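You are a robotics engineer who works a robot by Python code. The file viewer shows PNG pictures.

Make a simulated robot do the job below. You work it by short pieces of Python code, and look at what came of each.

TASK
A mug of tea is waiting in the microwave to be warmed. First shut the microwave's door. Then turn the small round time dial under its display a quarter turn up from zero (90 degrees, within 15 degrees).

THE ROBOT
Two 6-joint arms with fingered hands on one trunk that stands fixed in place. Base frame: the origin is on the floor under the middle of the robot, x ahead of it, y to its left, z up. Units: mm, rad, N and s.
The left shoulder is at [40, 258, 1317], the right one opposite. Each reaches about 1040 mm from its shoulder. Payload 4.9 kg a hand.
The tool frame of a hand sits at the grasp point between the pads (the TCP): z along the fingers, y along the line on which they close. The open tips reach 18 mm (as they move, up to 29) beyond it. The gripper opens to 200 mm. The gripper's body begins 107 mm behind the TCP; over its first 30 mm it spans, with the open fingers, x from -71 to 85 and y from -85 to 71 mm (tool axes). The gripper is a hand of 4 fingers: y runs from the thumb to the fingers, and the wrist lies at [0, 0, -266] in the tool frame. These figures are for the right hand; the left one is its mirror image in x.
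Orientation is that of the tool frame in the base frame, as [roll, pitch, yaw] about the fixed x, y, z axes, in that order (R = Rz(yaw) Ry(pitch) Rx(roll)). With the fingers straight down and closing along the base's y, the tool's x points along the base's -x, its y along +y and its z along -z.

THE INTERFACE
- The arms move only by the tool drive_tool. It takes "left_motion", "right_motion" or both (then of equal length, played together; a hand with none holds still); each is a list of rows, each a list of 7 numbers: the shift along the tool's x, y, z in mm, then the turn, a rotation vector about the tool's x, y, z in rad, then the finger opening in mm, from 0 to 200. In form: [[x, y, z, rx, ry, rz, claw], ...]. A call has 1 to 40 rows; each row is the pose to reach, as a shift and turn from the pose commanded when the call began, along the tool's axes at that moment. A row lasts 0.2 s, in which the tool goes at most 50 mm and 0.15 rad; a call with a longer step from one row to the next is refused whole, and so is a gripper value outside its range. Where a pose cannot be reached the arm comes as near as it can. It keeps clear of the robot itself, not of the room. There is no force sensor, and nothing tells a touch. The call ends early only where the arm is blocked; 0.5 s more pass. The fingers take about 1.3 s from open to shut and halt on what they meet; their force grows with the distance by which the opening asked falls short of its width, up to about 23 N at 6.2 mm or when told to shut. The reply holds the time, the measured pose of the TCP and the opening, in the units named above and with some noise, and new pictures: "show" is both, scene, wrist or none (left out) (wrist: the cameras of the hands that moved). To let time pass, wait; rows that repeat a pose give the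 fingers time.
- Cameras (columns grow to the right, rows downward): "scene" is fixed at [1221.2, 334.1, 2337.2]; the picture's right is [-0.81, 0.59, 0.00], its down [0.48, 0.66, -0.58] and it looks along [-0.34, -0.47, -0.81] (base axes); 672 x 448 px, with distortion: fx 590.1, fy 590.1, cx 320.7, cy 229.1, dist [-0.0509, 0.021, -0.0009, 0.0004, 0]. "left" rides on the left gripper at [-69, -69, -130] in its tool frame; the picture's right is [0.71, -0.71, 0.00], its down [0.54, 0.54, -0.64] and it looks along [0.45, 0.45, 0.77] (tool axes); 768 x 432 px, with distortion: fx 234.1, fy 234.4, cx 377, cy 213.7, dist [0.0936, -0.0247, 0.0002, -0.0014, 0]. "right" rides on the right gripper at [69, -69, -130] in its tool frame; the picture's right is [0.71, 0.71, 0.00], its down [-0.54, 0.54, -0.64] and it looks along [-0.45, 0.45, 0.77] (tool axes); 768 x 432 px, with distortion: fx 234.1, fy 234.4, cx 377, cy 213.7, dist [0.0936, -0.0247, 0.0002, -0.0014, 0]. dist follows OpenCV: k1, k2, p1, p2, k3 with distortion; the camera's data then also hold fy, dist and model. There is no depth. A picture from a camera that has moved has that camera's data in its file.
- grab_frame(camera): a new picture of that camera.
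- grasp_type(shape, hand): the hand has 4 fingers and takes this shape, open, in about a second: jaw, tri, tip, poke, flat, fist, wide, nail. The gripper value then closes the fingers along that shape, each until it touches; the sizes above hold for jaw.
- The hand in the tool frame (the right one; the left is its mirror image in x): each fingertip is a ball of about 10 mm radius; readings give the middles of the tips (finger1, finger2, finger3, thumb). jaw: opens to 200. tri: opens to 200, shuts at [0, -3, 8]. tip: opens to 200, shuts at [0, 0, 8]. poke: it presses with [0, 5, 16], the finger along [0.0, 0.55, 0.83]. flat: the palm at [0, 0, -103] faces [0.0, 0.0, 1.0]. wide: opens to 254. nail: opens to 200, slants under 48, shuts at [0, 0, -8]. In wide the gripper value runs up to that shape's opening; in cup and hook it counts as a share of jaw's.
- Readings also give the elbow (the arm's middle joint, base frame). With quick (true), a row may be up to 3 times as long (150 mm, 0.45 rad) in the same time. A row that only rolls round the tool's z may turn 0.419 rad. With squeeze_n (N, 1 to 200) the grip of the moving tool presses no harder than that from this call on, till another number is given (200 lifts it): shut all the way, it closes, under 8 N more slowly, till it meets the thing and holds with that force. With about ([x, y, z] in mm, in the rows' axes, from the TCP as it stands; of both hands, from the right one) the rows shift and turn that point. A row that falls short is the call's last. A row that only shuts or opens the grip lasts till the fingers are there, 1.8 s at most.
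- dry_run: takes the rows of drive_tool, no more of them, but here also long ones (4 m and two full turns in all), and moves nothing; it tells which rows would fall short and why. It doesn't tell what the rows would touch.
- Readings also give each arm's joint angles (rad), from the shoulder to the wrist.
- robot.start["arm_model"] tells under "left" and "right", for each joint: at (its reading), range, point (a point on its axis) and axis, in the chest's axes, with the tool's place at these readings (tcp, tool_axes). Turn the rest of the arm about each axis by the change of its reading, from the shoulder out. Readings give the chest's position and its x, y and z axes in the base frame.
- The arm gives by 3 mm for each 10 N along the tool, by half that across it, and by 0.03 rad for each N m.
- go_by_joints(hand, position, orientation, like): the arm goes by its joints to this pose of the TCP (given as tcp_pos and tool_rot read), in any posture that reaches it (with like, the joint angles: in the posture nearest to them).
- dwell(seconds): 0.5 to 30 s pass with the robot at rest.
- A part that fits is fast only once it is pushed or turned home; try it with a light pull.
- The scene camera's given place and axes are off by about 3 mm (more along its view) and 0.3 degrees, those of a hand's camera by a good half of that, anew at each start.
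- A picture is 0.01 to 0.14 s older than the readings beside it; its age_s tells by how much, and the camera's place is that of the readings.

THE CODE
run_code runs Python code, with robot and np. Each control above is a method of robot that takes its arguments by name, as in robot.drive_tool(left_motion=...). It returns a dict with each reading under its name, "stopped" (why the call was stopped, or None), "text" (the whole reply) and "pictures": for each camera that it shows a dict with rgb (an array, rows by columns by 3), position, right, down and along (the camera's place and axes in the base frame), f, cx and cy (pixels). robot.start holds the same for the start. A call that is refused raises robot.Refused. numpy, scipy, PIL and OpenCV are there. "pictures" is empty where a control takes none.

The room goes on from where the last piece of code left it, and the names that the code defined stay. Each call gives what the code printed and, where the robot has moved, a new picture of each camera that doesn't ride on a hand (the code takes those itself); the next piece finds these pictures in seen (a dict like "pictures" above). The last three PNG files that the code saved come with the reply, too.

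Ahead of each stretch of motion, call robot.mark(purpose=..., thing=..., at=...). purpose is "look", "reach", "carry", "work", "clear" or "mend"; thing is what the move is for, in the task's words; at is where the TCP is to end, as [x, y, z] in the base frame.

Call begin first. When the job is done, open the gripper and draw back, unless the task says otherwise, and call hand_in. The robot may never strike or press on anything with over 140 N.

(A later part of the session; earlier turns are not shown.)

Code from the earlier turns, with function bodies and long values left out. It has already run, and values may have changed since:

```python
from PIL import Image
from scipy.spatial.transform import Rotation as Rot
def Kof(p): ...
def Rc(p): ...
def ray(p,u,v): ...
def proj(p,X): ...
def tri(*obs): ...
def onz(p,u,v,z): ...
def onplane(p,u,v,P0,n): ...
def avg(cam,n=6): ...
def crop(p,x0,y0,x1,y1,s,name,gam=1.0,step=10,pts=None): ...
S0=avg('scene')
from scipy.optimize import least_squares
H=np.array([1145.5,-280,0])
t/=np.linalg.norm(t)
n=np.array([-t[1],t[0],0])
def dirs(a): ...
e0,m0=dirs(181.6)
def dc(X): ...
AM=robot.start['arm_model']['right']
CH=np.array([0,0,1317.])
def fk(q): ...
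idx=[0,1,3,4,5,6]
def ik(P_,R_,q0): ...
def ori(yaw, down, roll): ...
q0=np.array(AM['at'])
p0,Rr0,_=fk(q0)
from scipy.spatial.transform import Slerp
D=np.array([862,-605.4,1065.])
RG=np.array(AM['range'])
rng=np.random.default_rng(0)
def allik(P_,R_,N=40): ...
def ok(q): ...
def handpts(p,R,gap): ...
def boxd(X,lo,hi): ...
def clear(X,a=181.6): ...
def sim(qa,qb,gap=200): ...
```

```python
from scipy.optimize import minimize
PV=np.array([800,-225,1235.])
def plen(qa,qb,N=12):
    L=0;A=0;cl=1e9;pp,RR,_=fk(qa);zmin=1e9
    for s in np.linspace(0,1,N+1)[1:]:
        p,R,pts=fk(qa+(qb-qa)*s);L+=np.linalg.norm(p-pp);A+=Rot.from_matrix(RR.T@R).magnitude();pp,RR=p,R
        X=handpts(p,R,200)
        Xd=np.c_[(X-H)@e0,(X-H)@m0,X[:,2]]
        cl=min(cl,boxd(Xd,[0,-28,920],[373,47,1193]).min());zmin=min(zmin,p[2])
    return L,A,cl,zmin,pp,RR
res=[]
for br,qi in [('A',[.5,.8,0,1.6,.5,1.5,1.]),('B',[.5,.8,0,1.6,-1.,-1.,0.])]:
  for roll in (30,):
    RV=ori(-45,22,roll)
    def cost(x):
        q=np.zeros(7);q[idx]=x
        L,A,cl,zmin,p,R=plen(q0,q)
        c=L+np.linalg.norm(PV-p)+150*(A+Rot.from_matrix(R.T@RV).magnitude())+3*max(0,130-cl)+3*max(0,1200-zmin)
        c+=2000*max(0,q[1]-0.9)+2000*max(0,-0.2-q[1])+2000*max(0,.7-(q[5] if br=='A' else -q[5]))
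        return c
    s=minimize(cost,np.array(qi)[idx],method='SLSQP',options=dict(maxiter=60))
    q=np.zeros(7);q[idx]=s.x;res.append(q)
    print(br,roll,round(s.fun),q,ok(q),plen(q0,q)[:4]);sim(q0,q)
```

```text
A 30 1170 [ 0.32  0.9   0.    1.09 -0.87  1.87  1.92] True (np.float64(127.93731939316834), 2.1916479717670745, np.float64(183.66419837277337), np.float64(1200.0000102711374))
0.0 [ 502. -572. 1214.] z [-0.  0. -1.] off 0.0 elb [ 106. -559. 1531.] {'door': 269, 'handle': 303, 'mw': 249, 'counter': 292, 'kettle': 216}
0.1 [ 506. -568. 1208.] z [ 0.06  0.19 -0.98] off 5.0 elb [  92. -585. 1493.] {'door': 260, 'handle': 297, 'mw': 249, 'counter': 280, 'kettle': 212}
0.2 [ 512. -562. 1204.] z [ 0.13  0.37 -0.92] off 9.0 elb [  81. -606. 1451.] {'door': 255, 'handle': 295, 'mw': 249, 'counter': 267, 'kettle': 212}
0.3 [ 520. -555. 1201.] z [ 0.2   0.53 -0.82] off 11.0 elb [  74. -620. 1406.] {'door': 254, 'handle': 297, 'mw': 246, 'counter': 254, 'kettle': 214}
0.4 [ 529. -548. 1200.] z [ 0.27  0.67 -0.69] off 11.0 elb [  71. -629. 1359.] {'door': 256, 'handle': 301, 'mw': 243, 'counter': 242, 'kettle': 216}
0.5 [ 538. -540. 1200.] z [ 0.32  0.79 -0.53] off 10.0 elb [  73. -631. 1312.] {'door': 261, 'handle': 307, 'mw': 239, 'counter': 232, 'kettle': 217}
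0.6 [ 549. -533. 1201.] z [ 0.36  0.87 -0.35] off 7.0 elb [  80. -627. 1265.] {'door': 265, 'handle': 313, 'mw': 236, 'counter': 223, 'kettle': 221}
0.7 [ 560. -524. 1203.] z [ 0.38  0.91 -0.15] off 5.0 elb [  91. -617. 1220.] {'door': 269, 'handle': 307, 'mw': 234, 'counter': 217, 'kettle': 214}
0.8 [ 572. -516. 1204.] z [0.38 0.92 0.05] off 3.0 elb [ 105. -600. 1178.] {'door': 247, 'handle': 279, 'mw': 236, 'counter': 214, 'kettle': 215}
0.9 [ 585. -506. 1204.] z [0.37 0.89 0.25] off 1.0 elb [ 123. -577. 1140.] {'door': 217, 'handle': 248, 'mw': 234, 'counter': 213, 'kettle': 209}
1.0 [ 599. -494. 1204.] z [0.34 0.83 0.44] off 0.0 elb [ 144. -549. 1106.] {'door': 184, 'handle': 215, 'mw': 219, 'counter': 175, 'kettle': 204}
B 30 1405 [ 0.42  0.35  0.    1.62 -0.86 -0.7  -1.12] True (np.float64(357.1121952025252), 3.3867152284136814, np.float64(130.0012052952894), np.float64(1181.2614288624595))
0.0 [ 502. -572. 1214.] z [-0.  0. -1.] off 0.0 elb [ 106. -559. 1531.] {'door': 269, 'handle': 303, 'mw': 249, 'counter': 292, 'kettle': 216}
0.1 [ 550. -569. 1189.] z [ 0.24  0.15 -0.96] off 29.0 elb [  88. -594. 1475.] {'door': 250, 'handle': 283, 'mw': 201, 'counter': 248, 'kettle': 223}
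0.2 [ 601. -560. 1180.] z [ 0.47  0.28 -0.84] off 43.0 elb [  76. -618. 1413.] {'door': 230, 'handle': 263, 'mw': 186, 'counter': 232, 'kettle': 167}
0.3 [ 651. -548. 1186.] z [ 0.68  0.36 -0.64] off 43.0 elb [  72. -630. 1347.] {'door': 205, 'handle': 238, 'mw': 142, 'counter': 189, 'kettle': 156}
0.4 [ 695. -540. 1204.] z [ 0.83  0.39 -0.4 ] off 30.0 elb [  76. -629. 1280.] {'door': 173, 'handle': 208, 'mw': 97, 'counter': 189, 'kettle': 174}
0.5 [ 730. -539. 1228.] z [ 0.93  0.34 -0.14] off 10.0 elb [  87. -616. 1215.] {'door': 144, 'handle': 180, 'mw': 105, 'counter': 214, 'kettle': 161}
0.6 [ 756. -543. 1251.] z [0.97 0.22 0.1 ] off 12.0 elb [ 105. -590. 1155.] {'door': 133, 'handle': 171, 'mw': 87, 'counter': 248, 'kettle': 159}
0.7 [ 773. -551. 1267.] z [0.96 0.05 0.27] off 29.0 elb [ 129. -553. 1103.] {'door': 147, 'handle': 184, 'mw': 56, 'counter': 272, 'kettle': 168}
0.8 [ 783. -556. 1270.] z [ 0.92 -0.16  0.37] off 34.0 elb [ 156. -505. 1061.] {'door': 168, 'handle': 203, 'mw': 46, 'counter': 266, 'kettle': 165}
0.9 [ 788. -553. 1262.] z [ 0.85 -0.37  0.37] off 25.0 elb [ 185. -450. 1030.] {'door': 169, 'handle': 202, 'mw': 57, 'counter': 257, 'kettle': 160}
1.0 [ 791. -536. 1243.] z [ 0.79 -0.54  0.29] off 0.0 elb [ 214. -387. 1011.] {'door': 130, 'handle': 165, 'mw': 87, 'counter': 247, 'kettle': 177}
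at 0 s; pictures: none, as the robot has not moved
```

```python
res=[]
RV=ori(-45,22,30)
for q2max in (1.1,.6):
  for qi in ([.8,q2max,0,1.8,.3,1.6,1.],[1.2,q2max,0,1.6,.8,1.7,.5]):
    def cost(x):
        q=np.zeros(7);q[idx]=x
        L,A,cl,zmin,p,R=plen(q0,q,8)
        c=L+np.linalg.norm(PV-p)+450*(A+Rot.from_matrix(R.T@RV).magnitude())+3*max(0,130-cl)+3*max(0,1180-zmin)
        c+=4000*max(0,q[1]-q2max)+2000*max(0,-0.2-q[1])+2000*max(0,.7-q[5])
        return c
    s=minimize(cost,np.array(qi)[idx],method='SLSQP',options=dict(maxiter=50))
    q=np.zeros(7);q[idx]=s.x;res.append(q)
    print(round(s.fun),q,ok(q),np.array(plen(q0,q)[:4]))
for q in res[::2]: sim(q0,q)
```

```text
2499 [ 0.47  1.1   0.    1.48 -1.67  1.71  2.45] True [ 196.28    1.4   161.77 1189.37]
2579 [ 0.36  1.1   0.    1.22 -0.91  1.59  1.86] True [ 152.14    1.84  232.25 1213.12]
2722 [ 0.25  0.6   0.    1.15 -0.49  1.86  2.24] True [ 168.17    2.91  148.23 1183.55]
2673 [ 0.53  0.6   0.    1.04 -0.58  1.52  1.88] True [ 240.96    2.66  129.81 1211.12]
0.0 [ 502. -572. 1214.] z [-0.  0. -1.] off 0.0 elb [ 106. -559. 1531.] {'door': 269, 'handle': 303, 'mw': 249, 'counter': 292, 'kettle': 216}
0.1 [ 505. -577. 1211.] z [ 0.07  0.09 -0.99] off 7.0 elb [  89. -581. 1500.] {'door': 265, 'handle': 301, 'mw': 249, 'counter': 289, 'kettle': 205}
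0.2 [ 511. -578. 1206.] z [ 0.13  0.17 -0.98] off 13.0 elb [  77. -600. 1466.] {'door': 261, 'handle': 300, 'mw': 249, 'counter': 281, 'kettle': 198}
0.3 [ 519. -576. 1201.] z [ 0.2   0.26 -0.95] off 19.0 elb [  69. -614. 1429.] {'door': 257, 'handle': 297, 'mw': 247, 'counter': 269, 'kettle': 193}
0.4 [ 529. -570. 1197.] z [ 0.26  0.34 -0.9 ] off 24.0 elb [  66. -624. 1391.] {'door': 251, 'handle': 293, 'mw': 243, 'counter': 259, 'kettle': 191}
0.5 [ 542. -560. 1193.] z [ 0.31  0.42 -0.85] off 28.0 elb [  67. -630. 1352.] {'door': 244, 'handle': 286, 'mw': 236, 'counter': 251, 'kettle': 192}
0.6 [ 556. -546. 1190.] z [ 0.36  0.5  -0.79] off 29.0 elb [  74. -631. 1314.] {'door': 233, 'handle': 277, 'mw': 228, 'counter': 240, 'kettle': 199}
0.7 [ 573. -528. 1189.] z [ 0.39  0.57 -0.72] off 28.0 elb [  86. -628. 1276.] {'door': 219, 'handle': 265, 'mw': 220, 'counter': 230, 'kettle': 210}
0.8 [ 591. -506. 1192.] z [ 0.42  0.64 -0.64] off 23.0 elb [ 102. -620. 1241.] {'door': 203, 'handle': 250, 'mw': 215, 'counter': 223, 'kettle': 222}
0.9 [ 610. -479. 1197.] z [ 0.44  0.7  -0.56] off 14.0 elb [ 123. -607. 1209.] {'door': 183, 'handle': 232, 'mw': 215, 'counter': 219, 'kettle': 240}
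1.0 [ 629. -449. 1207.] z [ 0.44  0.76 -0.47] off 0.0 elb [ 146. -591. 1181.] {'door': 162, 'handle': 214, 'mw': 224, 'counter': 220, 'kettle': 251}
0.0 [ 502. -572. 1214.] z [-0.  0. -1.] off 0.0 elb [ 106. -559. 1531.] {'door': 269, 'handle': 303, 'mw': 249, 'counter': 292, 'kettle': 216}
0.1 [ 504. -554. 1197.] z [ 0.06  0.25 -0.97] off 17.0 elb [  92. -590. 1482.] {'door': 253, 'handle': 289, 'mw': 256, 'counter': 263, 'kettle': 223}
0.2 [ 509. -534. 1187.] z [ 0.12  0.49 -0.87] off 27.0 elb [  81. -613. 1429.] {'door': 240, 'handle': 279, 'mw': 262, 'counter': 239, 'kettle': 238}
0.3 [ 517. -515. 1183.] z [ 0.19  0.69 -0.7 ] off 31.0 elb [  75. -627. 1373.] {'door': 233, 'handle': 274, 'mw': 267, 'counter': 220, 'kettle': 247}
0.4 [ 527. -498. 1186.] z [ 0.24  0.84 -0.49] off 30.0 elb [  73. -631. 1314.] {'door': 231, 'handle': 275, 'mw': 274, 'counter': 210, 'kettle': 250}
0.5 [ 537. -485. 1191.] z [ 0.29  0.93 -0.24] off 27.0 elb [  76. -626. 1256.] {'door': 232, 'handle': 278, 'mw': 283, 'counter': 207, 'kettle': 250}
0.6 [ 546. -477. 1198.] z [0.31 0.95 0.02] off 24.0 elb [  83. -611. 1200.] {'door': 233, 'handle': 264, 'mw': 273, 'counter': 211, 'kettle': 251}
0.7 [ 556. -472. 1203.] z [0.31 0.91 0.28] off 21.0 elb [  94. -587. 1147.] {'door': 207, 'handle': 236, 'mw': 258, 'counter': 211, 'kettle': 239}
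0.8 [ 566. -470. 1204.] z [0.3  0.8  0.52] off 18.0 elb [ 109. -555. 1100.] {'door': 183, 'handle': 212, 'mw': 243, 'counter': 163, 'kettle': 239}
0.9 [ 575. -469. 1200.] z [0.27 0.63 0.73] off 11.0 elb [ 127. -515. 1059.] {'door': 164, 'handle': 191, 'mw': 228, 'counter': 118, 'kettle': 249}
1.0 [ 586. -465. 1190.] z [0.23 0.42 0.88] off 0.0 elb [ 147. -469. 1026.] {'door': 148, 'handle': 174, 'mw': 218, 'counter': 101, 'kettle': 271}
at 0 s; pictures: none, as the robot has not moved
```

```python
def plen(qa,qb,N=12):
    L=0;A=0;cl=1e9;pp,RR,_=fk(qa);zmin=1e9
    for s in np.linspace(0,1,N+1)[1:]:
        p,R,pts=fk(qa+(qb-qa)*s);L+=np.linalg.norm(p-pp);A+=Rot.from_matrix(RR.T@R).magnitude();pp,RR=p,R
        X=handpts(p,R,200)
        Xd=np.c_[(X-H)@e0,(X-H)@m0,X[:,2]];Xm=np.c_[-(X-H)@t,(X-H)@n,X[:,2]]
        cl=min(cl,boxd(Xd,[0,-28,920],[373,47,1193]).min(),boxd(Xm,[0,-400,910],[490,0,1193]).min(),boxd(X,[720,-1000,900],[900,-800,1170]).min());zmin=min(zmin,p[2])
    return L,A,cl,zmin,pp,RR
res=[]
for roll in (30,60):
  RV=ori(-45,22,roll)
  for qi in ([.6,0.1,0,2.0,-.8,-1.,-1.],[1.0,.5,0,1.9,-1.,-1.2,-.5]):
    def cost(x):
        q=np.zeros(7);q[idx]=x
        L,A,cl,zmin,p,R=plen(q0,q,8)
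        c=L+np.linalg.norm(PV-p)+250*(A+Rot.from_matrix(R.T@RV).magnitude())+6*max(0,130-cl)+3*max(0,1185-zmin)
        c+=4000*max(0,q[1]-1.0)+4000*max(0,-0.25-q[1])+4000*max(0,.5+q[5])
        return c
    s=minimize(cost,np.array(qi)[idx],method='SLSQP',options=dict(maxiter=50))
    q=np.zeros(7);q[idx]=s.x;res.append(q)
    print(roll,round(s.fun),q,ok(q),np.array(plen(q0,q)[:4]),fk(q)[0])
for q in res[:2]: sim(q0,q)
```

```text
30 1819 [ 0.17  0.94  0.    1.91 -0.18 -0.5  -0.28] True [ 380.91    2.67  130.   1183.35] [ 736.48 -515.33 1288.55]
30 1863 [ 0.34  0.66  0.    1.91 -0.23 -0.5  -0.82] True [ 397.82    3.05  130.28 1185.73] [ 751.56 -467.78 1349.74]
60 1807 [ 0.5   0.35  0.    1.87 -0.13 -0.7  -1.13] True [ 445.48    3.24  130.   1190.58] [ 785.95 -425.44 1358.86]
60 1770 [ 0.35  0.81  0.    1.94  0.58 -0.5  -1.22] True [ 456.19    2.95  126.41 1199.51] [ 751.8  -421.13 1342.04]
0.0 [ 502. -572. 1214.] z [-0.  0. -1.] off 0.0 elb [ 106. -559. 1531.] {'door': 269, 'handle': 303, 'mw': 249, 'counter': 292, 'kettle': 216}
0.1 [ 539. -543. 1190.] z [ 0.18  0.17 -0.97] off 40.0 elb [  94. -584. 1493.] {'door': 239, 'handle': 272, 'mw': 219, 'counter': 251, 'kettle': 244}
0.2 [ 578. -510. 1183.] z [ 0.36  0.33 -0.87] off 70.0 elb [  85. -604. 1453.] {'door': 215, 'handle': 248, 'mw': 218, 'counter': 226, 'kettle': 232}
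0.3 [ 616. -479. 1192.] z [ 0.53  0.46 -0.72] off 87.0 elb [  78. -619. 1409.] {'door': 178, 'handle': 226, 'mw': 213, 'counter': 233, 'kettle': 237}
0.4 [ 651. -457. 1214.] z [ 0.67  0.53 -0.51] off 92.0 elb [  74. -628. 1364.] {'door': 175, 'handle': 214, 'mw': 183, 'counter': 237, 'kettle': 251}
0.5 [ 680. -446. 1243.] z [ 0.79  0.54 -0.29] off 87.0 elb [  73. -631. 1319.] {'door': 159, 'handle': 203, 'mw': 163, 'counter': 238, 'kettle': 262}
0.6 [ 702. -448. 1273.] z [ 0.88  0.48 -0.08] off 74.0 elb [  75. -629. 1273.] {'door': 142, 'handle': 175, 'mw': 157, 'counter': 254, 'kettle': 259}
0.7 [ 718. -461. 1296.] z [0.93 0.36 0.09] off 58.0 elb [  79. -620. 1228.] {'door': 139, 'handle': 176, 'mw': 162, 'counter': 276, 'kettle': 253}
0.8 [ 728. -480. 1308.] z [0.96 0.2  0.21] off 40.0 elb [  87. -605. 1185.] {'door': 138, 'handle': 195, 'mw': 166, 'counter': 290, 'kettle': 248}
0.9 [ 734. -501. 1305.] z [0.97 0.03 0.25] off 22.0 elb [  97. -585. 1144.] {'door': 137, 'handle': 194, 'mw': 157, 'counter': 289, 'kettle': 237}
1.0 [ 736. -515. 1289.] z [ 0.97 -0.14  0.22] off 0.0 elb [ 109. -560. 1107.] {'door': 130, 'handle': 186, 'mw': 145, 'counter': 272, 'kettle': 215}
0.0 [ 502. -572. 1214.] z [-0.  0. -1.] off 0.0 elb [ 106. -559. 1531.] {'door': 269, 'handle': 303, 'mw': 249, 'counter': 292, 'kettle': 216}
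0.1 [ 540. -542. 1190.] z [ 0.2   0.19 -0.96] off 44.0 elb [  90. -589. 1485.] {'door': 242, 'handle': 275, 'mw': 220, 'counter': 249, 'kettle': 249}
0.2 [ 582. -507. 1187.] z [ 0.39  0.37 -0.84] off 75.0 elb [  79. -612. 1434.] {'door': 207, 'handle': 249, 'mw': 226, 'counter': 230, 'kettle': 228}
0.3 [ 622. -473. 1202.] z [ 0.57  0.5  -0.65] off 89.0 elb [  73. -626. 1380.] {'door': 173, 'handle': 225, 'mw': 198, 'counter': 245, 'kettle': 242}
0.4 [ 658. -448. 1233.] z [ 0.71  0.57 -0.41] off 88.0 elb [  72. -631. 1324.] {'door': 182, 'handle': 220, 'mw': 175, 'counter': 236, 'kettle': 261}
0.5 [ 687. -435. 1271.] z [ 0.81  0.57 -0.15] off 74.0 elb [  77. -628. 1269.] {'door': 152, 'handle': 184, 'mw': 176, 'counter': 254, 'kettle': 257}
0.6 [ 708. -434. 1309.] z [0.87 0.49 0.08] off 53.0 elb [  88. -615. 1215.] {'door': 129, 'handle': 170, 'mw': 198, 'counter': 290, 'kettle': 259}
0.7 [ 723. -444. 1339.] z [0.9  0.34 0.27] off 33.0 elb [ 103. -594. 1165.] {'door': 143, 'handle': 192, 'mw': 193, 'counter': 328, 'kettle': 263}
0.8 [ 734. -457. 1357.] z [0.91 0.17 0.38] off 20.0 elb [ 123. -566. 1120.] {'door': 147, 'handle': 203, 'mw': 173, 'counter': 344, 'kettle': 267}
0.9 [ 743. -468. 1360.] z [ 0.91 -0.01  0.41] off 13.0 elb [ 145. -529. 1081.] {'door': 149, 'handle': 204, 'mw': 159, 'counter': 343, 'kettle': 276}
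1.0 [ 752. -468. 1350.] z [ 0.92 -0.16  0.36] off 0.0 elb [ 170. -487. 1050.] {'door': 133, 'handle': 191, 'mw': 151, 'counter': 339, 'kettle': 293}
at 0 s; pictures: none, as the robot has not moved
```

```python
out=[]
for P_ in ([640,-400,1270],[680,-400,1310],[640,-330,1290],[700,-340,1340],[620,-450,1250],[700,-470,1290],[660,-300,1330]):
  for yaw in (-5,-20):
    for dn in (0,15):
      for roll in (45,):
        R_=ori(yaw,dn,roll);q,e=ik(np.array(P_),R_,[.4,.3,0,2.0,-.5,-.9,-1.2])
        if not ok(q) or e>1: continue
        L,A,cl,zmin,p,R=plen(q0,q)
        out.append((round(L+np.linalg.norm(PV-p)+250*(A+Rot.from_matrix(R.T@ori(-45,22,roll)).magnitude())),P_,yaw,dn,roll,q,round(L),round(A,2),round(cl),round(zmin)))
for o in sorted(out,key=lambda o:o[0]): print(o)
```

```text
(1533, [680, -400, 1310], -5, 15, 45, array([-0.13,  2.33,  0.  ,  2.2 ,  0.45, -0.72, -0.82]), 395, 2.95, 111, 1209)
(1628, [700, -470, 1290], -5, 15, 45, array([-0.12,  2.01,  0.  ,  2.08,  0.49, -0.63, -1.24]), 406, 3.1, 106, 1204)
(1672, [640, -400, 1270], -5, 15, 45, array([-0.02,  1.81,  0.  ,  2.33,  0.6 , -0.95, -1.32]), 434, 3.29, 116, 1197)
(1773, [700, -470, 1290], -5, 0, 45, array([ 0.09,  1.26,  0.  ,  2.11,  0.29, -0.75, -1.77]), 418, 3.55, 94, 1190)
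(1825, [620, -450, 1250], -20, 0, 45, array([-0.06,  1.14,  0.  ,  2.37,  0.14, -1.3 , -1.5 ]), 468, 3.7, 86, 1166)
(1837, [680, -400, 1310], -5, 0, 45, array([ 0.23,  0.91,  0.  ,  2.25,  0.44, -1.04, -2.08]), 459, 3.82, 98, 1189)
(1873, [620, -450, 1250], -20, 15, 45, array([ 0.14,  1.16,  0.  ,  2.36,  0.68, -1.53, -1.63]), 526, 3.78, 106, 1193)
(1890, [640, -330, 1290], -5, 0, 45, array([ 0.19,  0.5 ,  0.  ,  2.4 ,  0.35, -1.22, -2.32]), 484, 4.03, 82, 1166)
(1890, [700, -470, 1290], -20, 0, 45, array([ 0.29,  0.7 ,  0.  ,  2.14,  0.22, -1.19, -2.09]), 479, 3.98, 105, 1188)
(1913, [640, -400, 1270], -20, 0, 45, array([ 0.17,  0.46,  0.  ,  2.35,  0.09, -1.3 , -2.19]), 496, 4.13, 74, 1160)
(1929, [680, -400, 1310], -20, 0, 45, array([ 0.35,  0.35,  0.  ,  2.25,  0.14, -1.33, -2.33]), 503, 4.23, 103, 1177)
(1939, [700, -340, 1340], -5, 0, 45, array([ 0.43,  0.38,  0.  ,  2.23,  0.44, -1.29, -2.47]), 520, 4.15, 77, 1189)
(1968, [700, -340, 1340], -20, 0, 45, array([ 0.48, -0.05,  0.  ,  2.19, -0.05, -1.32, -2.63]), 525, 4.45, 78, 1171)
(1974, [660, -300, 1330], -5, 0, 45, array([ 0.36,  0.16,  0.  ,  2.36,  0.36, -1.37, -2.59]), 527, 4.26, 83, 1172)
(1991, [640, -400, 1270], -20, 15, 45, array([ 0.37,  0.46,  0.  ,  2.34,  0.51, -1.79, -2.12]), 573, 4.26, 114, 1188)
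(2009, [640, -330, 1290], -20, 0, 45, array([ 0.24, -0.17,  0.  ,  2.37, -0.13, -1.2 , -2.74]), 536, 4.52, 67, 1140)
(2010, [640, -330, 1290], -5, 15, 45, array([ 0.41,  0.47,  0.  ,  2.37,  0.75, -1.75, -2.24]), 581, 4.21, 93, 1190)
(2014, [700, -470, 1290], -20, 15, 45, array([ 0.48,  0.68,  0.  ,  2.11,  0.63, -1.6 , -2.13]), 588, 4.17, 111, 1201)
(2044, [680, -400, 1310], -20, 15, 45, array([ 0.55,  0.34,  0.  ,  2.2 ,  0.49, -1.82, -2.24]), 604, 4.41, 123, 1195)
(2047, [660, -300, 1330], -20, 0, 45, array([ 0.37, -0.38,  0.  ,  2.3 , -0.22, -1.19, -2.9 ]), 553, 4.65, 72, 1143)
(2069, [640, -330, 1290], -20, 15, 45, array([ 0.45, -0.13,  0.  ,  2.34,  0.12, -1.77, -2.56]), 598, 4.63, 95, 1171)
(2082, [700, -340, 1340], -20, 15, 45, array([ 0.67, -0.03,  0.  ,  2.14,  0.21, -1.83, -2.47]), 625, 4.63, 92, 1191)
(2101, [700, -340, 1340], -5, 15, 45, array([ 0.63,  0.34,  0.  ,  2.17,  0.74, -1.79, -2.36]), 641, 4.39, 92, 1200)
(2112, [660, -300, 1330], -20, 15, 45, array([ 0.58, -0.32,  0.  ,  2.26, -0.03, -1.75, -2.68]), 618, 4.78, 91, 1175)
(2113, [660, -300, 1330], -5, 15, 45, array([ 0.58,  0.15,  0.  ,  2.3 ,  0.65, -1.92, -2.4 ]), 633, 4.47, 95, 1191)
at 0 s; pictures: none, as the robot has not moved
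```

```python
from scipy.interpolate import CubicSpline
RV=ori(-45,15,45)
def cost(x):
    q=np.zeros(7);q[idx]=x
    L,A,cl,zmin,p,R=plen(q0,q,10)
    c=L+np.linalg.norm(PV-p)+250*(A+Rot.from_matrix(R.T@RV).magnitude())+6*max(0,120-cl)+3*max(0,1185-zmin)+1.0*max(0,p[2]-1310)
    c+=4000*max(0,q[1]-.85)+4000*max(0,-0.25-q[1])+4000*max(0,.8+q[5])
    return c
s=minimize(cost,np.array([.34,.66,1.95,0,-.85,-1.2]),method='SLSQP',options=dict(maxiter=80))
q1=np.zeros(7);q1[idx]=s.x;print(q1,np.array(plen(q0,q1)[:4]));sim(q0,q1)
p1,R1,_=fk(q1)
def path(Ps,Rs,gaps,N,ease=True):
    Ps=np.array(Ps,float);d=np.r_[0,np.cumsum(np.linalg.norm(np.diff(Ps,axis=0),axis=1))];d/=d[-1]
    cs=CubicSpline(d,Ps,bc_type='natural');u=np.arange(1,N+1)/N
    if ease: u=0.5*u+0.5*(u*u*(3-2*u))
    sl=Slerp([0,1],Rot.from_matrix(Rs))
    return [(cs(x),sl(min(x,1)).as_matrix(),float(np.interp(x,*gaps))) for x in u]
def chk(pl,q,a=181.6,every=1):
    for i,(P_,R_,g) in enumerate(pl):
        q,e=ik(P_,R_,q)
        if i%every==0 or i==len(pl)-1: print(i,P_.round(),q,ok(q),round(e,1),round(g),{k:int(v) for k,v in clear(handpts(P_,R_,g),a).items()})
    return q
PRE=H+262*e0+60*m0+[0,0,1185]
pl=path([p1,[790,-300,1285],[845,-222,1225],PRE],[R1,ori(-50,15,45)],([0,.6,1],[200,0,0]),14)
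q2=chk(pl,q1)
```

```text
[ 0.25  0.85  0.    2.    0.09 -0.8  -1.33] [ 430.32    3.32  120.   1189.26]
0.0 [ 502. -572. 1214.] z [-0.  0. -1.] off 0.0 elb [ 106. -559. 1531.] {'door': 269, 'handle': 303, 'mw': 249, 'counter': 292, 'kettle': 216}
0.1 [ 544. -534. 1192.] z [ 0.21  0.2  -0.96] off 45.0 elb [  93. -586. 1491.] {'door': 241, 'handle': 274, 'mw': 223, 'counter': 250, 'kettle': 246}
0.2 [ 588. -493. 1192.] z [ 0.41  0.38 -0.83] off 75.0 elb [  82. -607. 1447.] {'door': 186, 'handle': 231, 'mw': 235, 'counter': 240, 'kettle': 232}
0.3 [ 629. -457. 1213.] z [ 0.59  0.51 -0.63] off 89.0 elb [  75. -622. 1400.] {'door': 162, 'handle': 217, 'mw': 193, 'counter': 243, 'kettle': 258}
0.4 [ 664. -435. 1249.] z [ 0.73  0.56 -0.38] off 88.0 elb [  72. -630. 1352.] {'door': 178, 'handle': 214, 'mw': 183, 'counter': 242, 'kettle': 263}
0.5 [ 691. -430. 1289.] z [ 0.84  0.53 -0.13] off 78.0 elb [  74. -631. 1302.] {'door': 150, 'handle': 191, 'mw': 204, 'counter': 272, 'kettle': 263}
0.6 [ 709. -440. 1324.] z [0.91 0.41 0.08] off 65.0 elb [  79. -625. 1254.] {'door': 128, 'handle': 179, 'mw': 197, 'counter': 314, 'kettle': 265}
0.7 [ 720. -461. 1345.] z [0.94 0.24 0.22] off 55.0 elb [  88. -613. 1207.] {'door': 120, 'handle': 177, 'mw': 170, 'counter': 345, 'kettle': 268}
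0.8 [ 726. -483. 1348.] z [0.96 0.06 0.28] off 44.0 elb [ 100. -594. 1162.] {'door': 122, 'handle': 180, 'mw': 154, 'counter': 353, 'kettle': 270}
0.9 [ 729. -498. 1332.] z [ 0.96 -0.12  0.24] off 28.0 elb [ 115. -569. 1122.] {'door': 124, 'handle': 177, 'mw': 144, 'counter': 343, 'kettle': 240}
1.0 [ 730. -499. 1303.] z [ 0.96 -0.24  0.13] off 0.0 elb [ 133. -538. 1086.] {'door': 120, 'handle': 165, 'mw': 146, 'counter': 309, 'kettle': 224}
0 [ 734. -483. 1304.] [ 0.3   0.74  0.    2.02  0.13 -0.89 -1.46] True 0.0 186 {'door': 112, 'handle': 159, 'mw': 159, 'counter': 313, 'kettle': 245}
1 [ 739. -463. 1304.] [ 0.36  0.6   0.    2.03  0.15 -0.99 -1.6 ] True 0.0 167 {'door': 103, 'handle': 152, 'mw': 176, 'counter': 319, 'kettle': 273}
2 [ 745. -439. 1305.] [ 0.42  0.44  0.    2.03  0.12 -1.1  -1.74] True 0.0 145 {'door': 92, 'handle': 144, 'mw': 194, 'counter': 326, 'kettle': 306}
3 [ 753. -412. 1305.] [ 0.48  0.26  0.    2.01  0.04 -1.18 -1.87] True 0.0 119 {'door': 81, 'handle': 136, 'mw': 214, 'counter': 334, 'kettle': 343}
4 [ 761. -383. 1303.] [ 0.53  0.07  0.    1.98 -0.09 -1.24 -1.99] True 0.0 92 {'door': 71, 'handle': 125, 'mw': 233, 'counter': 342, 'kettle': 384}
5 [ 771. -352. 1299.] [ 0.57 -0.09  0.    1.92 -0.26 -1.25 -2.07] True 0.0 63 {'door': 66, 'handle': 117, 'mw': 250, 'counter': 349, 'kettle': 426}
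6 [ 782. -320. 1291.] [ 0.61 -0.24  0.    1.85 -0.44 -1.24 -2.11] True 0.0 33 {'door': 63, 'handle': 112, 'mw': 264, 'counter': 352, 'kettle': 468}
7 [ 795. -288. 1280.] [ 0.64 -0.34  0.    1.74 -0.62 -1.24 -2.09] True 0.0 4 {'door': 69, 'handle': 104, 'mw': 273, 'counter': 351, 'kettle': 509}
8 [ 809. -258. 1265.] [ 0.68 -0.41  0.    1.62 -0.78 -1.26 -2.02] False 0.0 0 {'door': 67, 'handle': 92, 'mw': 277, 'counter': 341, 'kettle': 536}
9 [ 824. -236. 1248.] [ 0.73 -0.44  0.    1.48 -0.88 -1.3  -1.94] False 0.0 0 {'door': 65, 'handle': 85, 'mw': 275, 'counter': 326, 'kettle': 555}
10 [ 840. -224. 1230.] [ 0.79 -0.44  0.    1.33 -0.93 -1.36 -1.84] False 0.0 0 {'door': 61, 'handle': 80, 'mw': 267, 'counter': 308, 'kettle': 566}
11 [ 856. -221. 1213.] [ 0.85 -0.41  0.    1.19 -0.94 -1.41 -1.76] False 0.0 0 {'door': 56, 'handle': 75, 'mw': 253, 'counter': 289, 'kettle': 566}
12 [ 871. -224. 1197.] [ 0.91 -0.39  0.    1.06 -0.94 -1.45 -1.69] True 0.0 0 {'door': 50, 'handle': 66, 'mw': 239, 'counter': 270, 'kettle': 563}
13 [ 882. -227. 1185.] [ 0.96 -0.37  0.    0.94 -0.93 -1.48 -1.64] True 0.0 0 {'door': 46, 'handle': 58, 'mw': 228, 'counter': 255, 'kettle': 559}
at 0 s; pictures: none, as the robot has not moved
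```

```python
def rpy(R): return Rot.from_matrix(R).as_euler('xyz')
def pose(r): return np.array(r['right_tcp_pos']),Rot.from_euler('xyz',r['right_tool_rot']).as_matrix()
def rep(r):
    for k in ['stopped','clock','right_tcp_pos','right_tool_rot','right_finger_gap','right_fingertips','right_joint angles','right_elbow']: print(k,r.get(k))
robot.mark(purpose='reach',thing="the microwave's door",at=[float(v) for v in p1.round()])
r=robot.go_by_joints(hand='right',position=[float(v) for v in p1],orientation=[float(v) for v in rpy(R1)],like=[float(v) for v in q1])
print(r['text']);cP,cR=p1.copy(),R1.copy()
R1p=avg('right',4)
Image.fromarray(R1p['rgb']).resize((1536,864),Image.LANCZOS).save('a.png')
```

```text
Traceback (most recent call last):
  File "code13", line 7, in <module>
    r=robot.go_by_joints(hand='right',position=[float(v) for v in p1],orientation=[float(v) for v in rpy(R1)],like=[float(v) for v in q1])
Refused: it found no way there; nothing moved
at 0 s; pictures: scene
```

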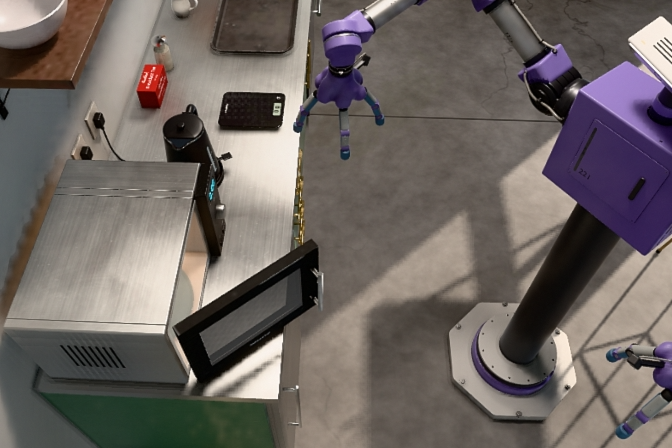

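```python
r0=robot.start
cP,cR=pose(r0)
def rows(pl,P0=None,R0_=None):
    P0=cP if P0 is None else P0;R0_=cR if R0_ is None else R0_
    return [[float(v) for v in np.r_[R0_.T@(P_-P0),Rot.from_matrix(R0_.T@R_).as_rotvec(),g]] for P_,R_,g in pl]
for nm,pl in [('p1',[(p1,R1,200)]),('pre',[(PRE,ori(-42,15,45),0)]),('dial',[(D+30*n,ori(-38,0,45),60)]),
              ('via',[(np.array([680,-400,1310.]),ori(-5,15,45),100),(np.array([780,-300,1290.]),ori(-25,15,45),0),(PRE,ori(-42,15,45),0)])]:
    try:
        d=robot.dry_run(right_motion=rows(pl));print(nm,d['text'])
    except robot.Refused as e: print(nm,'refused',e)
```

```text
p1 right hand would fall short: row 1 (row 1: joint 4 at its end (1 is at the shoulder); short by 71.0 mm and 0.576 rad; another posture of the arm reaches the last pose)
right fingertips at the last pose, as now bent (base frame): [[726.0, -585.0, 1234.0], [765.0, -436.0, 1221.0], [748.0, -419.0, 1373.0], [709.0, -568.0, 1387.0]]
pre right hand would fall short: row 1 (row 1: joint 2 at its end (1 is at the shoulder); short by 431.0 mm and 1.501 rad; no clear posture reaches the last pose from here; it does with the tool turned by [0.175, 0.192, 0.0] rad about the base axes)
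right fingertips at the last pose, as now bent (base frame): [[815.0, -315.0, 1183.0], [867.0, -215.0, 1077.0], [961.0, -153.0, 1183.0], [909.0, -253.0, 1289.0]]
dial right hand would fall short: row 1 (row 1: joint 2 at its end (1 is at the shoulder); short by 252.0 mm and 1.361 rad; another posture of the arm reaches the last pose)
right fingertips at the last pose, as now bent (base frame): [[777.0, -679.0, 1064.0], [844.0, -593.0, 955.0], [912.0, -507.0, 1064.0], [845.0, -593.0, 1174.0]]
via right hand would fall short: row 1, 2, 3 (row 1: joint 4 at its end (1 is at the shoulder); short by 19.0 mm and 0.157 rad; no clear posture reaches the last pose from here; it does with the tool turned by [0.175, 0.192, 0.0] rad about the base axes)
right fingertips at the last pose, as now bent (base frame): [[815.0, -315.0, 1183.0], [867.0, -215.0, 1077.0], [961.0, -153.0, 1183.0], [909.0, -253.0, 1289.0]]
at 0 s; pictures: scene
```

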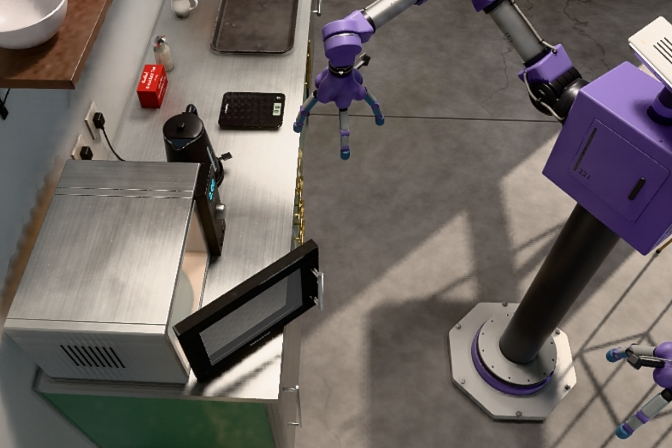

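```python
import re
def probe(P_,R_,g=0):
    d=robot.dry_run(right_motion=rows([(np.array(P_,float),R_,g)]));s=d['text'].split('\n')[0]
    return s[s.find('rad;')+4:] if 'rad;' in s else s
for yaw,dn in [(-42,15),(-35,15),(-28,15),(-20,15),(-42,30),(-42,45),(-50,45),(-60,60)]:
    R_=ori(yaw,dn,45);q,e=ik(PRE,R_,[1,-.3,0,.9,-.9,-1.4,-1.5])
    print(yaw,dn,q,round(e,1),fk(q)[2][3].round(),probe(PRE,R_))
for P_,R_ in [(H-260*t+15*n+[0,0,1175],ori(-38,15,45)),([790,-300,1280],ori(-30,10,45)),([830,-240,1240],ori(-35,15,45)),([500,-570,700],ori(0,0,45)),([600,-300,900],ori(0,0,45)),([900,-700,1000],ori(-30,0,45))]:
    q,e=ik(np.array(P_,float),R_,[1,0,0,.9,-.9,-1.4,-1.5]);print(P_,q,round(e,1),probe(P_,R_))
print(rpy(R1),R1)
```

```text
-42 15 [ 0.85 -0.36  0.    1.14 -0.88 -1.32 -1.87] 0.0 [ 324. -125. 1112.]  no clear posture reaches the last pose from here; it does with the tool turned by [0.175, 0.192, 0.0] rad about the base axes)
-35 15 [ 0.78 -0.35  0.    1.27 -0.79 -1.22 -2.06] 0.0 [ 311. -131. 1091.]  no clear posture reaches the last pose from here; it does with the tool turned by [0.07, 0.175, -0.175] rad about the base axes)
-28 15 [ 0.73 -0.32  0.    1.38 -0.64 -1.14 -2.25] 0.0 [ 300. -141. 1074.]  no clear posture reaches the last pose from here; it does with the tool turned by [0.052, 0.192, -0.175] rad about the base axes)
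-20 15 [ 0.68 -0.27  0.    1.47 -0.42 -1.08 -2.45] 0.0 [ 293. -159. 1059.]  another posture of the arm reaches the last pose)
-42 30 [ 0.99 -0.32  0.    1.08 -0.49 -1.61 -1.88] 0.0 [ 355. -141. 1151.]  another posture of the arm reaches the last pose)
-42 45 [ 1.17 -0.25  0.    0.91 -0.11 -1.87 -1.79] 0.0 [ 386. -167. 1205.]  another posture of the arm reaches the last pose)
-50 45 [ 1.26 -0.25  0.    0.73 -0.15 -1.9  -1.6 ] 0.0 [ 394. -164. 1239.]  another posture of the arm reaches the last pose)
-60 60 [ 1.61 -0.18  0.    0.17  0.12 -1.88 -1.36] 16.0 [ 405. -189. 1363.]  no clear posture reaches the last pose from here; it does with the tool turned by [0.227, -0.401, 0.262] rad about the base axes)
[ 973.28 -475.36 1175.  ] [ 1.06  0.09  0.    0.79 -0.57 -0.94 -2.04] 0.0  another posture of the arm reaches the last pose)
[790, -300, 1280] [ 0.63 -0.29  0.    1.8  -0.47 -1.29 -2.47] 0.0  no clear posture reaches the last pose from here; it does with the tool turned by [0.14, 0.227, 0.0] rad about the base axes)
[830, -240, 1240] [ 0.72 -0.4   0.    1.53 -0.71 -1.31 -2.24] 0.0  no clear posture reaches the last pose from here; it does with the tool turned by [0.14, 0.122, 0.175] rad about the base axes)
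[500, -570, 700] [-0.24  0.51  0.    0.93 -2.72 -0.99  0.66] 0.0  another posture of the arm reaches the last pose)
[600, -300, 900] [-0.36  0.15  0.    1.87 -2.43 -0.09 -0.52] 0.0  another posture of the arm reaches the last pose)
[900, -700, 1000] [ 0.89  0.42  0.    0.37 -2.34 -0.32 -0.35] 0.0  another posture of the arm reaches the last pose)
[-1.4   0.69 -1.7 ] [[-0.1   0.25  0.96]
 [-0.76  0.6  -0.24]
 [-0.64 -0.76  0.13]]
at 0 s; pictures: scene
```

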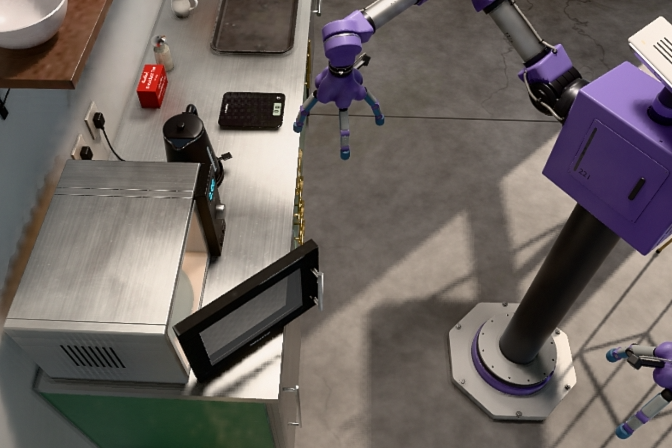

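```python
PV=np.array([830,-265,1260.]);RV=ori(-25,35,45)
def ev(qa,qb,gap,N=12):
    pa=fk(qa)[0];pb=fk(qb)[0];u=(pb-pa)/np.linalg.norm(pb-pa)
    L=A=0;cl=low=zm=1e9;off=0;pp,RR,_=fk(qa)
    for s in np.linspace(0,1,N+1)[1:]:
        p,R,pts=fk(qa+(qb-qa)*s);L+=np.linalg.norm(p-pp);A+=Rot.from_matrix(RR.T@R).magnitude();pp,RR=p,R
        X=handpts(p,R,gap);Xd=np.c_[(X-H)@e0,(X-H)@m0,X[:,2]];Xm=np.c_[-(X-H)@t,(X-H)@n,X[:,2]]
        cl=min(cl,boxd(Xd,[0,-28,920],[373,47,1193]).min(),boxd(Xm,[0,-400,910],[490,0,1193]).min(),boxd(X,[720,-1000,900],[900,-800,1170]).min())
        low=min(low,X[:,2].min());zm=min(zm,p[2]);off=max(off,np.linalg.norm(p-pa-u*((p-pa)@u)))
    return dict(L=L,A=A,cl=cl,low=low,zm=zm,off=off),pp,RR
cands=[]
for lowmin,clmin in [(1165,140),(1130,160)]:
    def cost(x):
        q=np.zeros(7);q[idx]=x
        m,p,R=ev(q0,q,200,10)
        c=m['L']+np.linalg.norm(PV-p)+200*(m['A']+Rot.from_matrix(R.T@RV).magnitude())+6*max(0,clmin-m['cl'])+8*max(0,lowmin-m['low'])+4*max(0,m['off']-100)
        return c+4000*max(0,q[1]-1.0)+4000*max(0,-0.1-q[1])+4000*max(0,.7+q[5])+4000*max(0,q[3]-2.15)
    s=minimize(cost,np.array([.4,.8,2.0,.3,-.9,-1.2]),method='SLSQP',options=dict(maxiter=60))
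    q=np.zeros(7);q[idx]=s.x;cands.append(q);m,p,R=ev(q0,q,200)
    print(q,{k:round(float(v),1) for k,v in m.items()},p,R[:,2],probe(p,R,200))
print(ev(q0,q1,200)[0])
```

```text
[ 0.41  1.    0.    2.08  0.59 -0.7  -0.7 ] {'L': 469.4, 'A': 2.8, 'cl': 142.8, 'low': 1162.2, 'zm': 1204.0, 'off': 89.7} [ 707.52 -412.14 1424.89] [0.98 0.08 0.19]  another posture of the arm reaches the last pose)
[ 0.34  0.96  0.    1.95  0.19 -0.7  -1.41] {'L': 443.9, 'A': 3.3, 'cl': 160.0, 'low': 1143.8, 'zm': 1200.7, 'off': 100.8} [ 736.25 -515.51 1365.73] [ 0.96 -0.18  0.2 ]  another posture of the arm reaches the last pose)
{'L': np.float64(430.32127518574646), 'A': 3.3203230519433466, 'cl': np.float64(120.00026773101088), 'low': np.float64(1124.130230687937), 'zm': np.float64(1189.2554170700353), 'off': np.float64(90.17580306756267)}
at 0 s; pictures: scene
```

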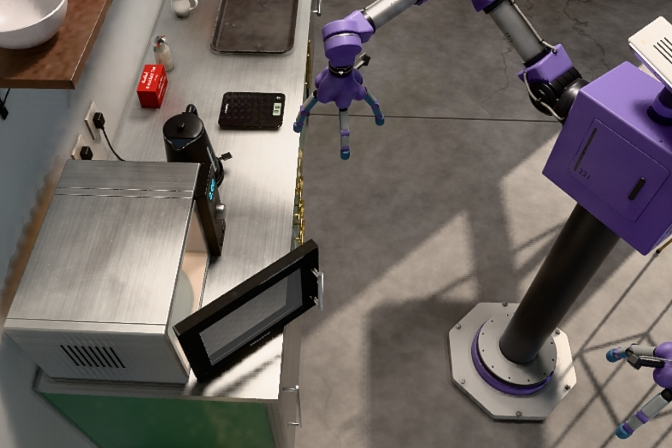

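```python
q1=cands[0];p1,R1,_=fk(q1)
PRE=H+290*e0+42*m0+[0,0,1200]
pl=path([p1,[800,-290,1320],PRE],[R1,ori(-28,40,45)],([0,.7,1],[200,0,0]),14)
q2=chk(pl,q1)
robot.mark(purpose='reach',thing="the microwave's door",at=[float(v) for v in p1.round()])
try:
    r=robot.go_by_joints(hand='right',position=[float(v) for v in p1],orientation=[float(v) for v in rpy(R1)],like=[float(v) for v in q1])
    print(r['text']);cP,cR=p1.copy(),R1.copy()
    R1p=avg('right',4)
    Image.fromarray(R1p['rgb']).resize((1536,864),Image.LANCZOS).save('a.png')
except robot.Refused as e: print('refused',e)
```

```text
0 [ 715. -402. 1418.] [ 0.46  0.91  0.    2.07  0.7  -0.8  -0.88] True 0.0 188 {'door': 154, 'handle': 212, 'mw': 272, 'counter': 406, 'kettle': 375}
1 [ 724. -388. 1409.] [ 0.52  0.8   0.    2.06  0.79 -0.94 -1.04] True 0.0 172 {'door': 149, 'handle': 206, 'mw': 273, 'counter': 404, 'kettle': 382}
2 [ 736. -372. 1399.] [ 0.59  0.68  0.    2.04  0.84 -1.12 -1.19] True 0.0 153 {'door': 142, 'handle': 200, 'mw': 274, 'counter': 403, 'kettle': 391}
3 [ 749. -354. 1386.] [ 0.66  0.54  0.    2.01  0.86 -1.3  -1.31] True 0.0 131 {'door': 135, 'handle': 192, 'mw': 276, 'counter': 403, 'kettle': 403}
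4 [ 762. -336. 1372.] [ 0.72  0.41  0.    1.97  0.84 -1.48 -1.43] True 0.0 107 {'door': 127, 'handle': 183, 'mw': 277, 'counter': 402, 'kettle': 417}
5 [ 776. -318. 1355.] [ 0.77  0.28  0.    1.92  0.78 -1.63 -1.54] True 0.0 83 {'door': 119, 'handle': 174, 'mw': 277, 'counter': 399, 'kettle': 433}
6 [ 790. -302. 1336.] [ 0.82  0.16  0.    1.86  0.7  -1.75 -1.64] True 0.0 57 {'door': 111, 'handle': 163, 'mw': 276, 'counter': 394, 'kettle': 450}
7 [ 802. -288. 1316.] [ 0.85  0.06  0.    1.79  0.6  -1.82 -1.75] True 0.0 32 {'door': 102, 'handle': 150, 'mw': 273, 'counter': 385, 'kettle': 467}
8 [ 814. -276. 1294.] [ 0.88 -0.02  0.    1.71  0.48 -1.86 -1.85] True 0.0 7 {'door': 89, 'handle': 135, 'mw': 268, 'counter': 371, 'kettle': 483}
9 [ 825. -267. 1271.] [ 0.9  -0.08  0.    1.63  0.36 -1.88 -1.95] True 0.0 0 {'door': 70, 'handle': 116, 'mw': 259, 'counter': 349, 'kettle': 498}
10 [ 834. -260. 1250.] [ 0.91 -0.13  0.    1.55  0.24 -1.87 -2.03] True 0.0 0 {'door': 51, 'handle': 97, 'mw': 250, 'counter': 327, 'kettle': 513}
11 [ 843. -254. 1230.] [ 0.93 -0.17  0.    1.47  0.14 -1.85 -2.09] True 0.0 0 {'door': 37, 'handle': 82, 'mw': 244, 'counter': 306, 'kettle': 525}
12 [ 849. -250. 1213.] [ 0.94 -0.2   0.    1.4   0.05 -1.84 -2.13] True 0.0 0 {'door': 30, 'handle': 67, 'mw': 239, 'counter': 289, 'kettle': 531}
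13 [ 854. -246. 1200.] [ 0.95 -0.22  0.    1.34 -0.01 -1.82 -2.16] True 0.0 0 {'door': 30, 'handle': 57, 'mw': 236, 'counter': 276, 'kettle': 535}
refused it found no way there; nothing moved
at 0 s; pictures: scene
```

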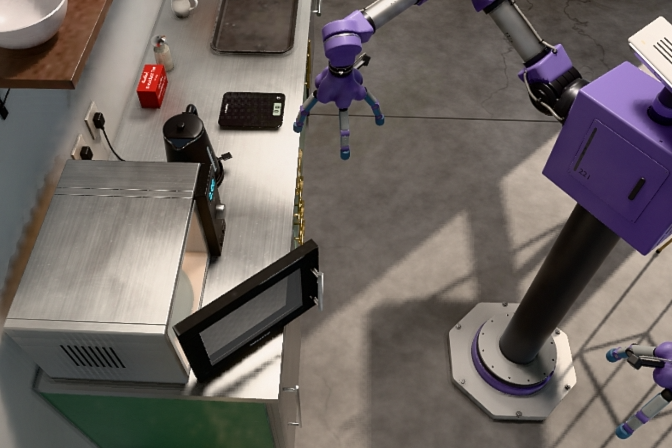

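```python
try:
    robot.go_by_joints(hand='right',position=[2500.,-400.,1400.],orientation=[float(v) for v in rpy(R1)])
except robot.Refused as e: print('unreachable ->',e)
for q in allik(p1,R1):
    if ok(q):
        m=ev(q0,q,200,20)[0]
        sd=max(np.linalg.norm(fk(q0+(q-q0)*s)[0]-(p0+(p1-p0)*s)) for s in np.linspace(0,1,21))
        sl=Slerp([0,1],Rot.from_matrix([Rr0,R1]))
        ad=max(Rot.from_matrix(sl(s).as_matrix().T@fk(q0+(q-q0)*s)[1]).magnitude() for s in np.linspace(0,1,21))
        print(q,{k:round(float(v),1) for k,v in m.items()},round(sd),round(ad,2))
print(robot.start['text'])
print([m for m in dir(robot) if not m.startswith('_')])
print(robot.go_by_joints.__doc__)
```

```text
unreachable -> it found no way there; nothing moved
[-0.14  2.14  0.    2.08 -0.3  -0.81  1.23] {'L': 429.4, 'A': 2.0, 'cl': 106.1, 'low': 1154.9, 'zm': 1204.2, 'off': 108.8} 116 0.41
[-0.14  2.14  0.    2.08  2.42  0.81 -2.34] {'L': 742.1, 'A': 3.8, 'cl': 158.6, 'low': 1168.4, 'zm': 1211.7, 'off': 218.0} 272 1.47
[ 0.41  1.    0.    2.08  0.59 -0.7  -0.7 ] {'L': 471.3, 'A': 2.8, 'cl': 141.6, 'low': 1161.1, 'zm': 1204.3, 'off': 91.1} 131 0.99
clock: 0.0
left_tcp_pos: [443.7, 405.0, 1200.5]
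left_tool_rot: [3.14, 0.001, 3.141]
left_finger_gap: 199.8
left_shape: jaw
left_fingertips: [[-110.5, 0.3, 8.1], [-0.1, 110.6, 8.3], [110.1, 0.2, 7.8], [0.3, -109.7, 8.3]]
left_joint angles: [-0.024, 2.395, 0.0, 2.054, -1.223, 1.419, -1.63]
left_elbow: [78.3, 511.7, 1589.2]
right_tcp_pos: [501.8, -570.6, 1213.8]
right_tool_rot: [-3.141, 0.001, 2.633]
right_finger_gap: 200.0
right_shape: jaw
right_fingertips: [[107.9, -0.3, 8.0], [0.7, 108.8, 8.0], [-109.0, 0.1, 7.9], [0.3, -109.9, 8.3]]
right_joint angles: [-0.154, 2.206, 0.0, 1.613, -1.445, 1.67, 1.609]
right_elbow: [107.3, -558.9, 1533.2]
chest position: [0.7, -0.5, 1314.9]
chest axes: [[1.0, 0.0, 0.0], [0.0, 1.0, 0.0], [0.0, 0.0, 1.0]]
['Refused', 'start']
None
at 0 s; pictures: scene
```

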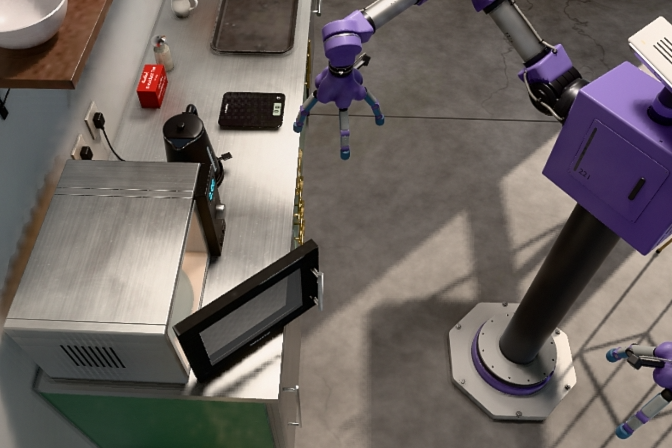

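```python
def jpath(qa,qb,N,g=200): return [(*fk(qa+(qb-qa)*s)[:2],g) for s in np.linspace(0,1,N+1)[1:]]
def dry(pl):
    try: return robot.dry_run(right_motion=rows(pl))['text'].split('\n')[0]
    except robot.Refused as e: return 'refused '+str(e)
qu=np.array([-0.14,2.14,0,2.08,-0.3,-0.81,1.23])
print('cand',dry(jpath(q0,q1,30)))
print('elbow-up B',dry(jpath(q0,qu,30)))
qpre=ik(PRE,ori(-28,40,45),[.95,-.2,0,1.3,0,-1.8,-2.1])[0]
print('cand+pre',dry(jpath(q0,q1,26)+jpath(q1,qpre,14)))
```

```text
cand every row is in reach
elbow-up B every row is in reach
cand+pre every row is in reach
at 0 s; pictures: scene
```

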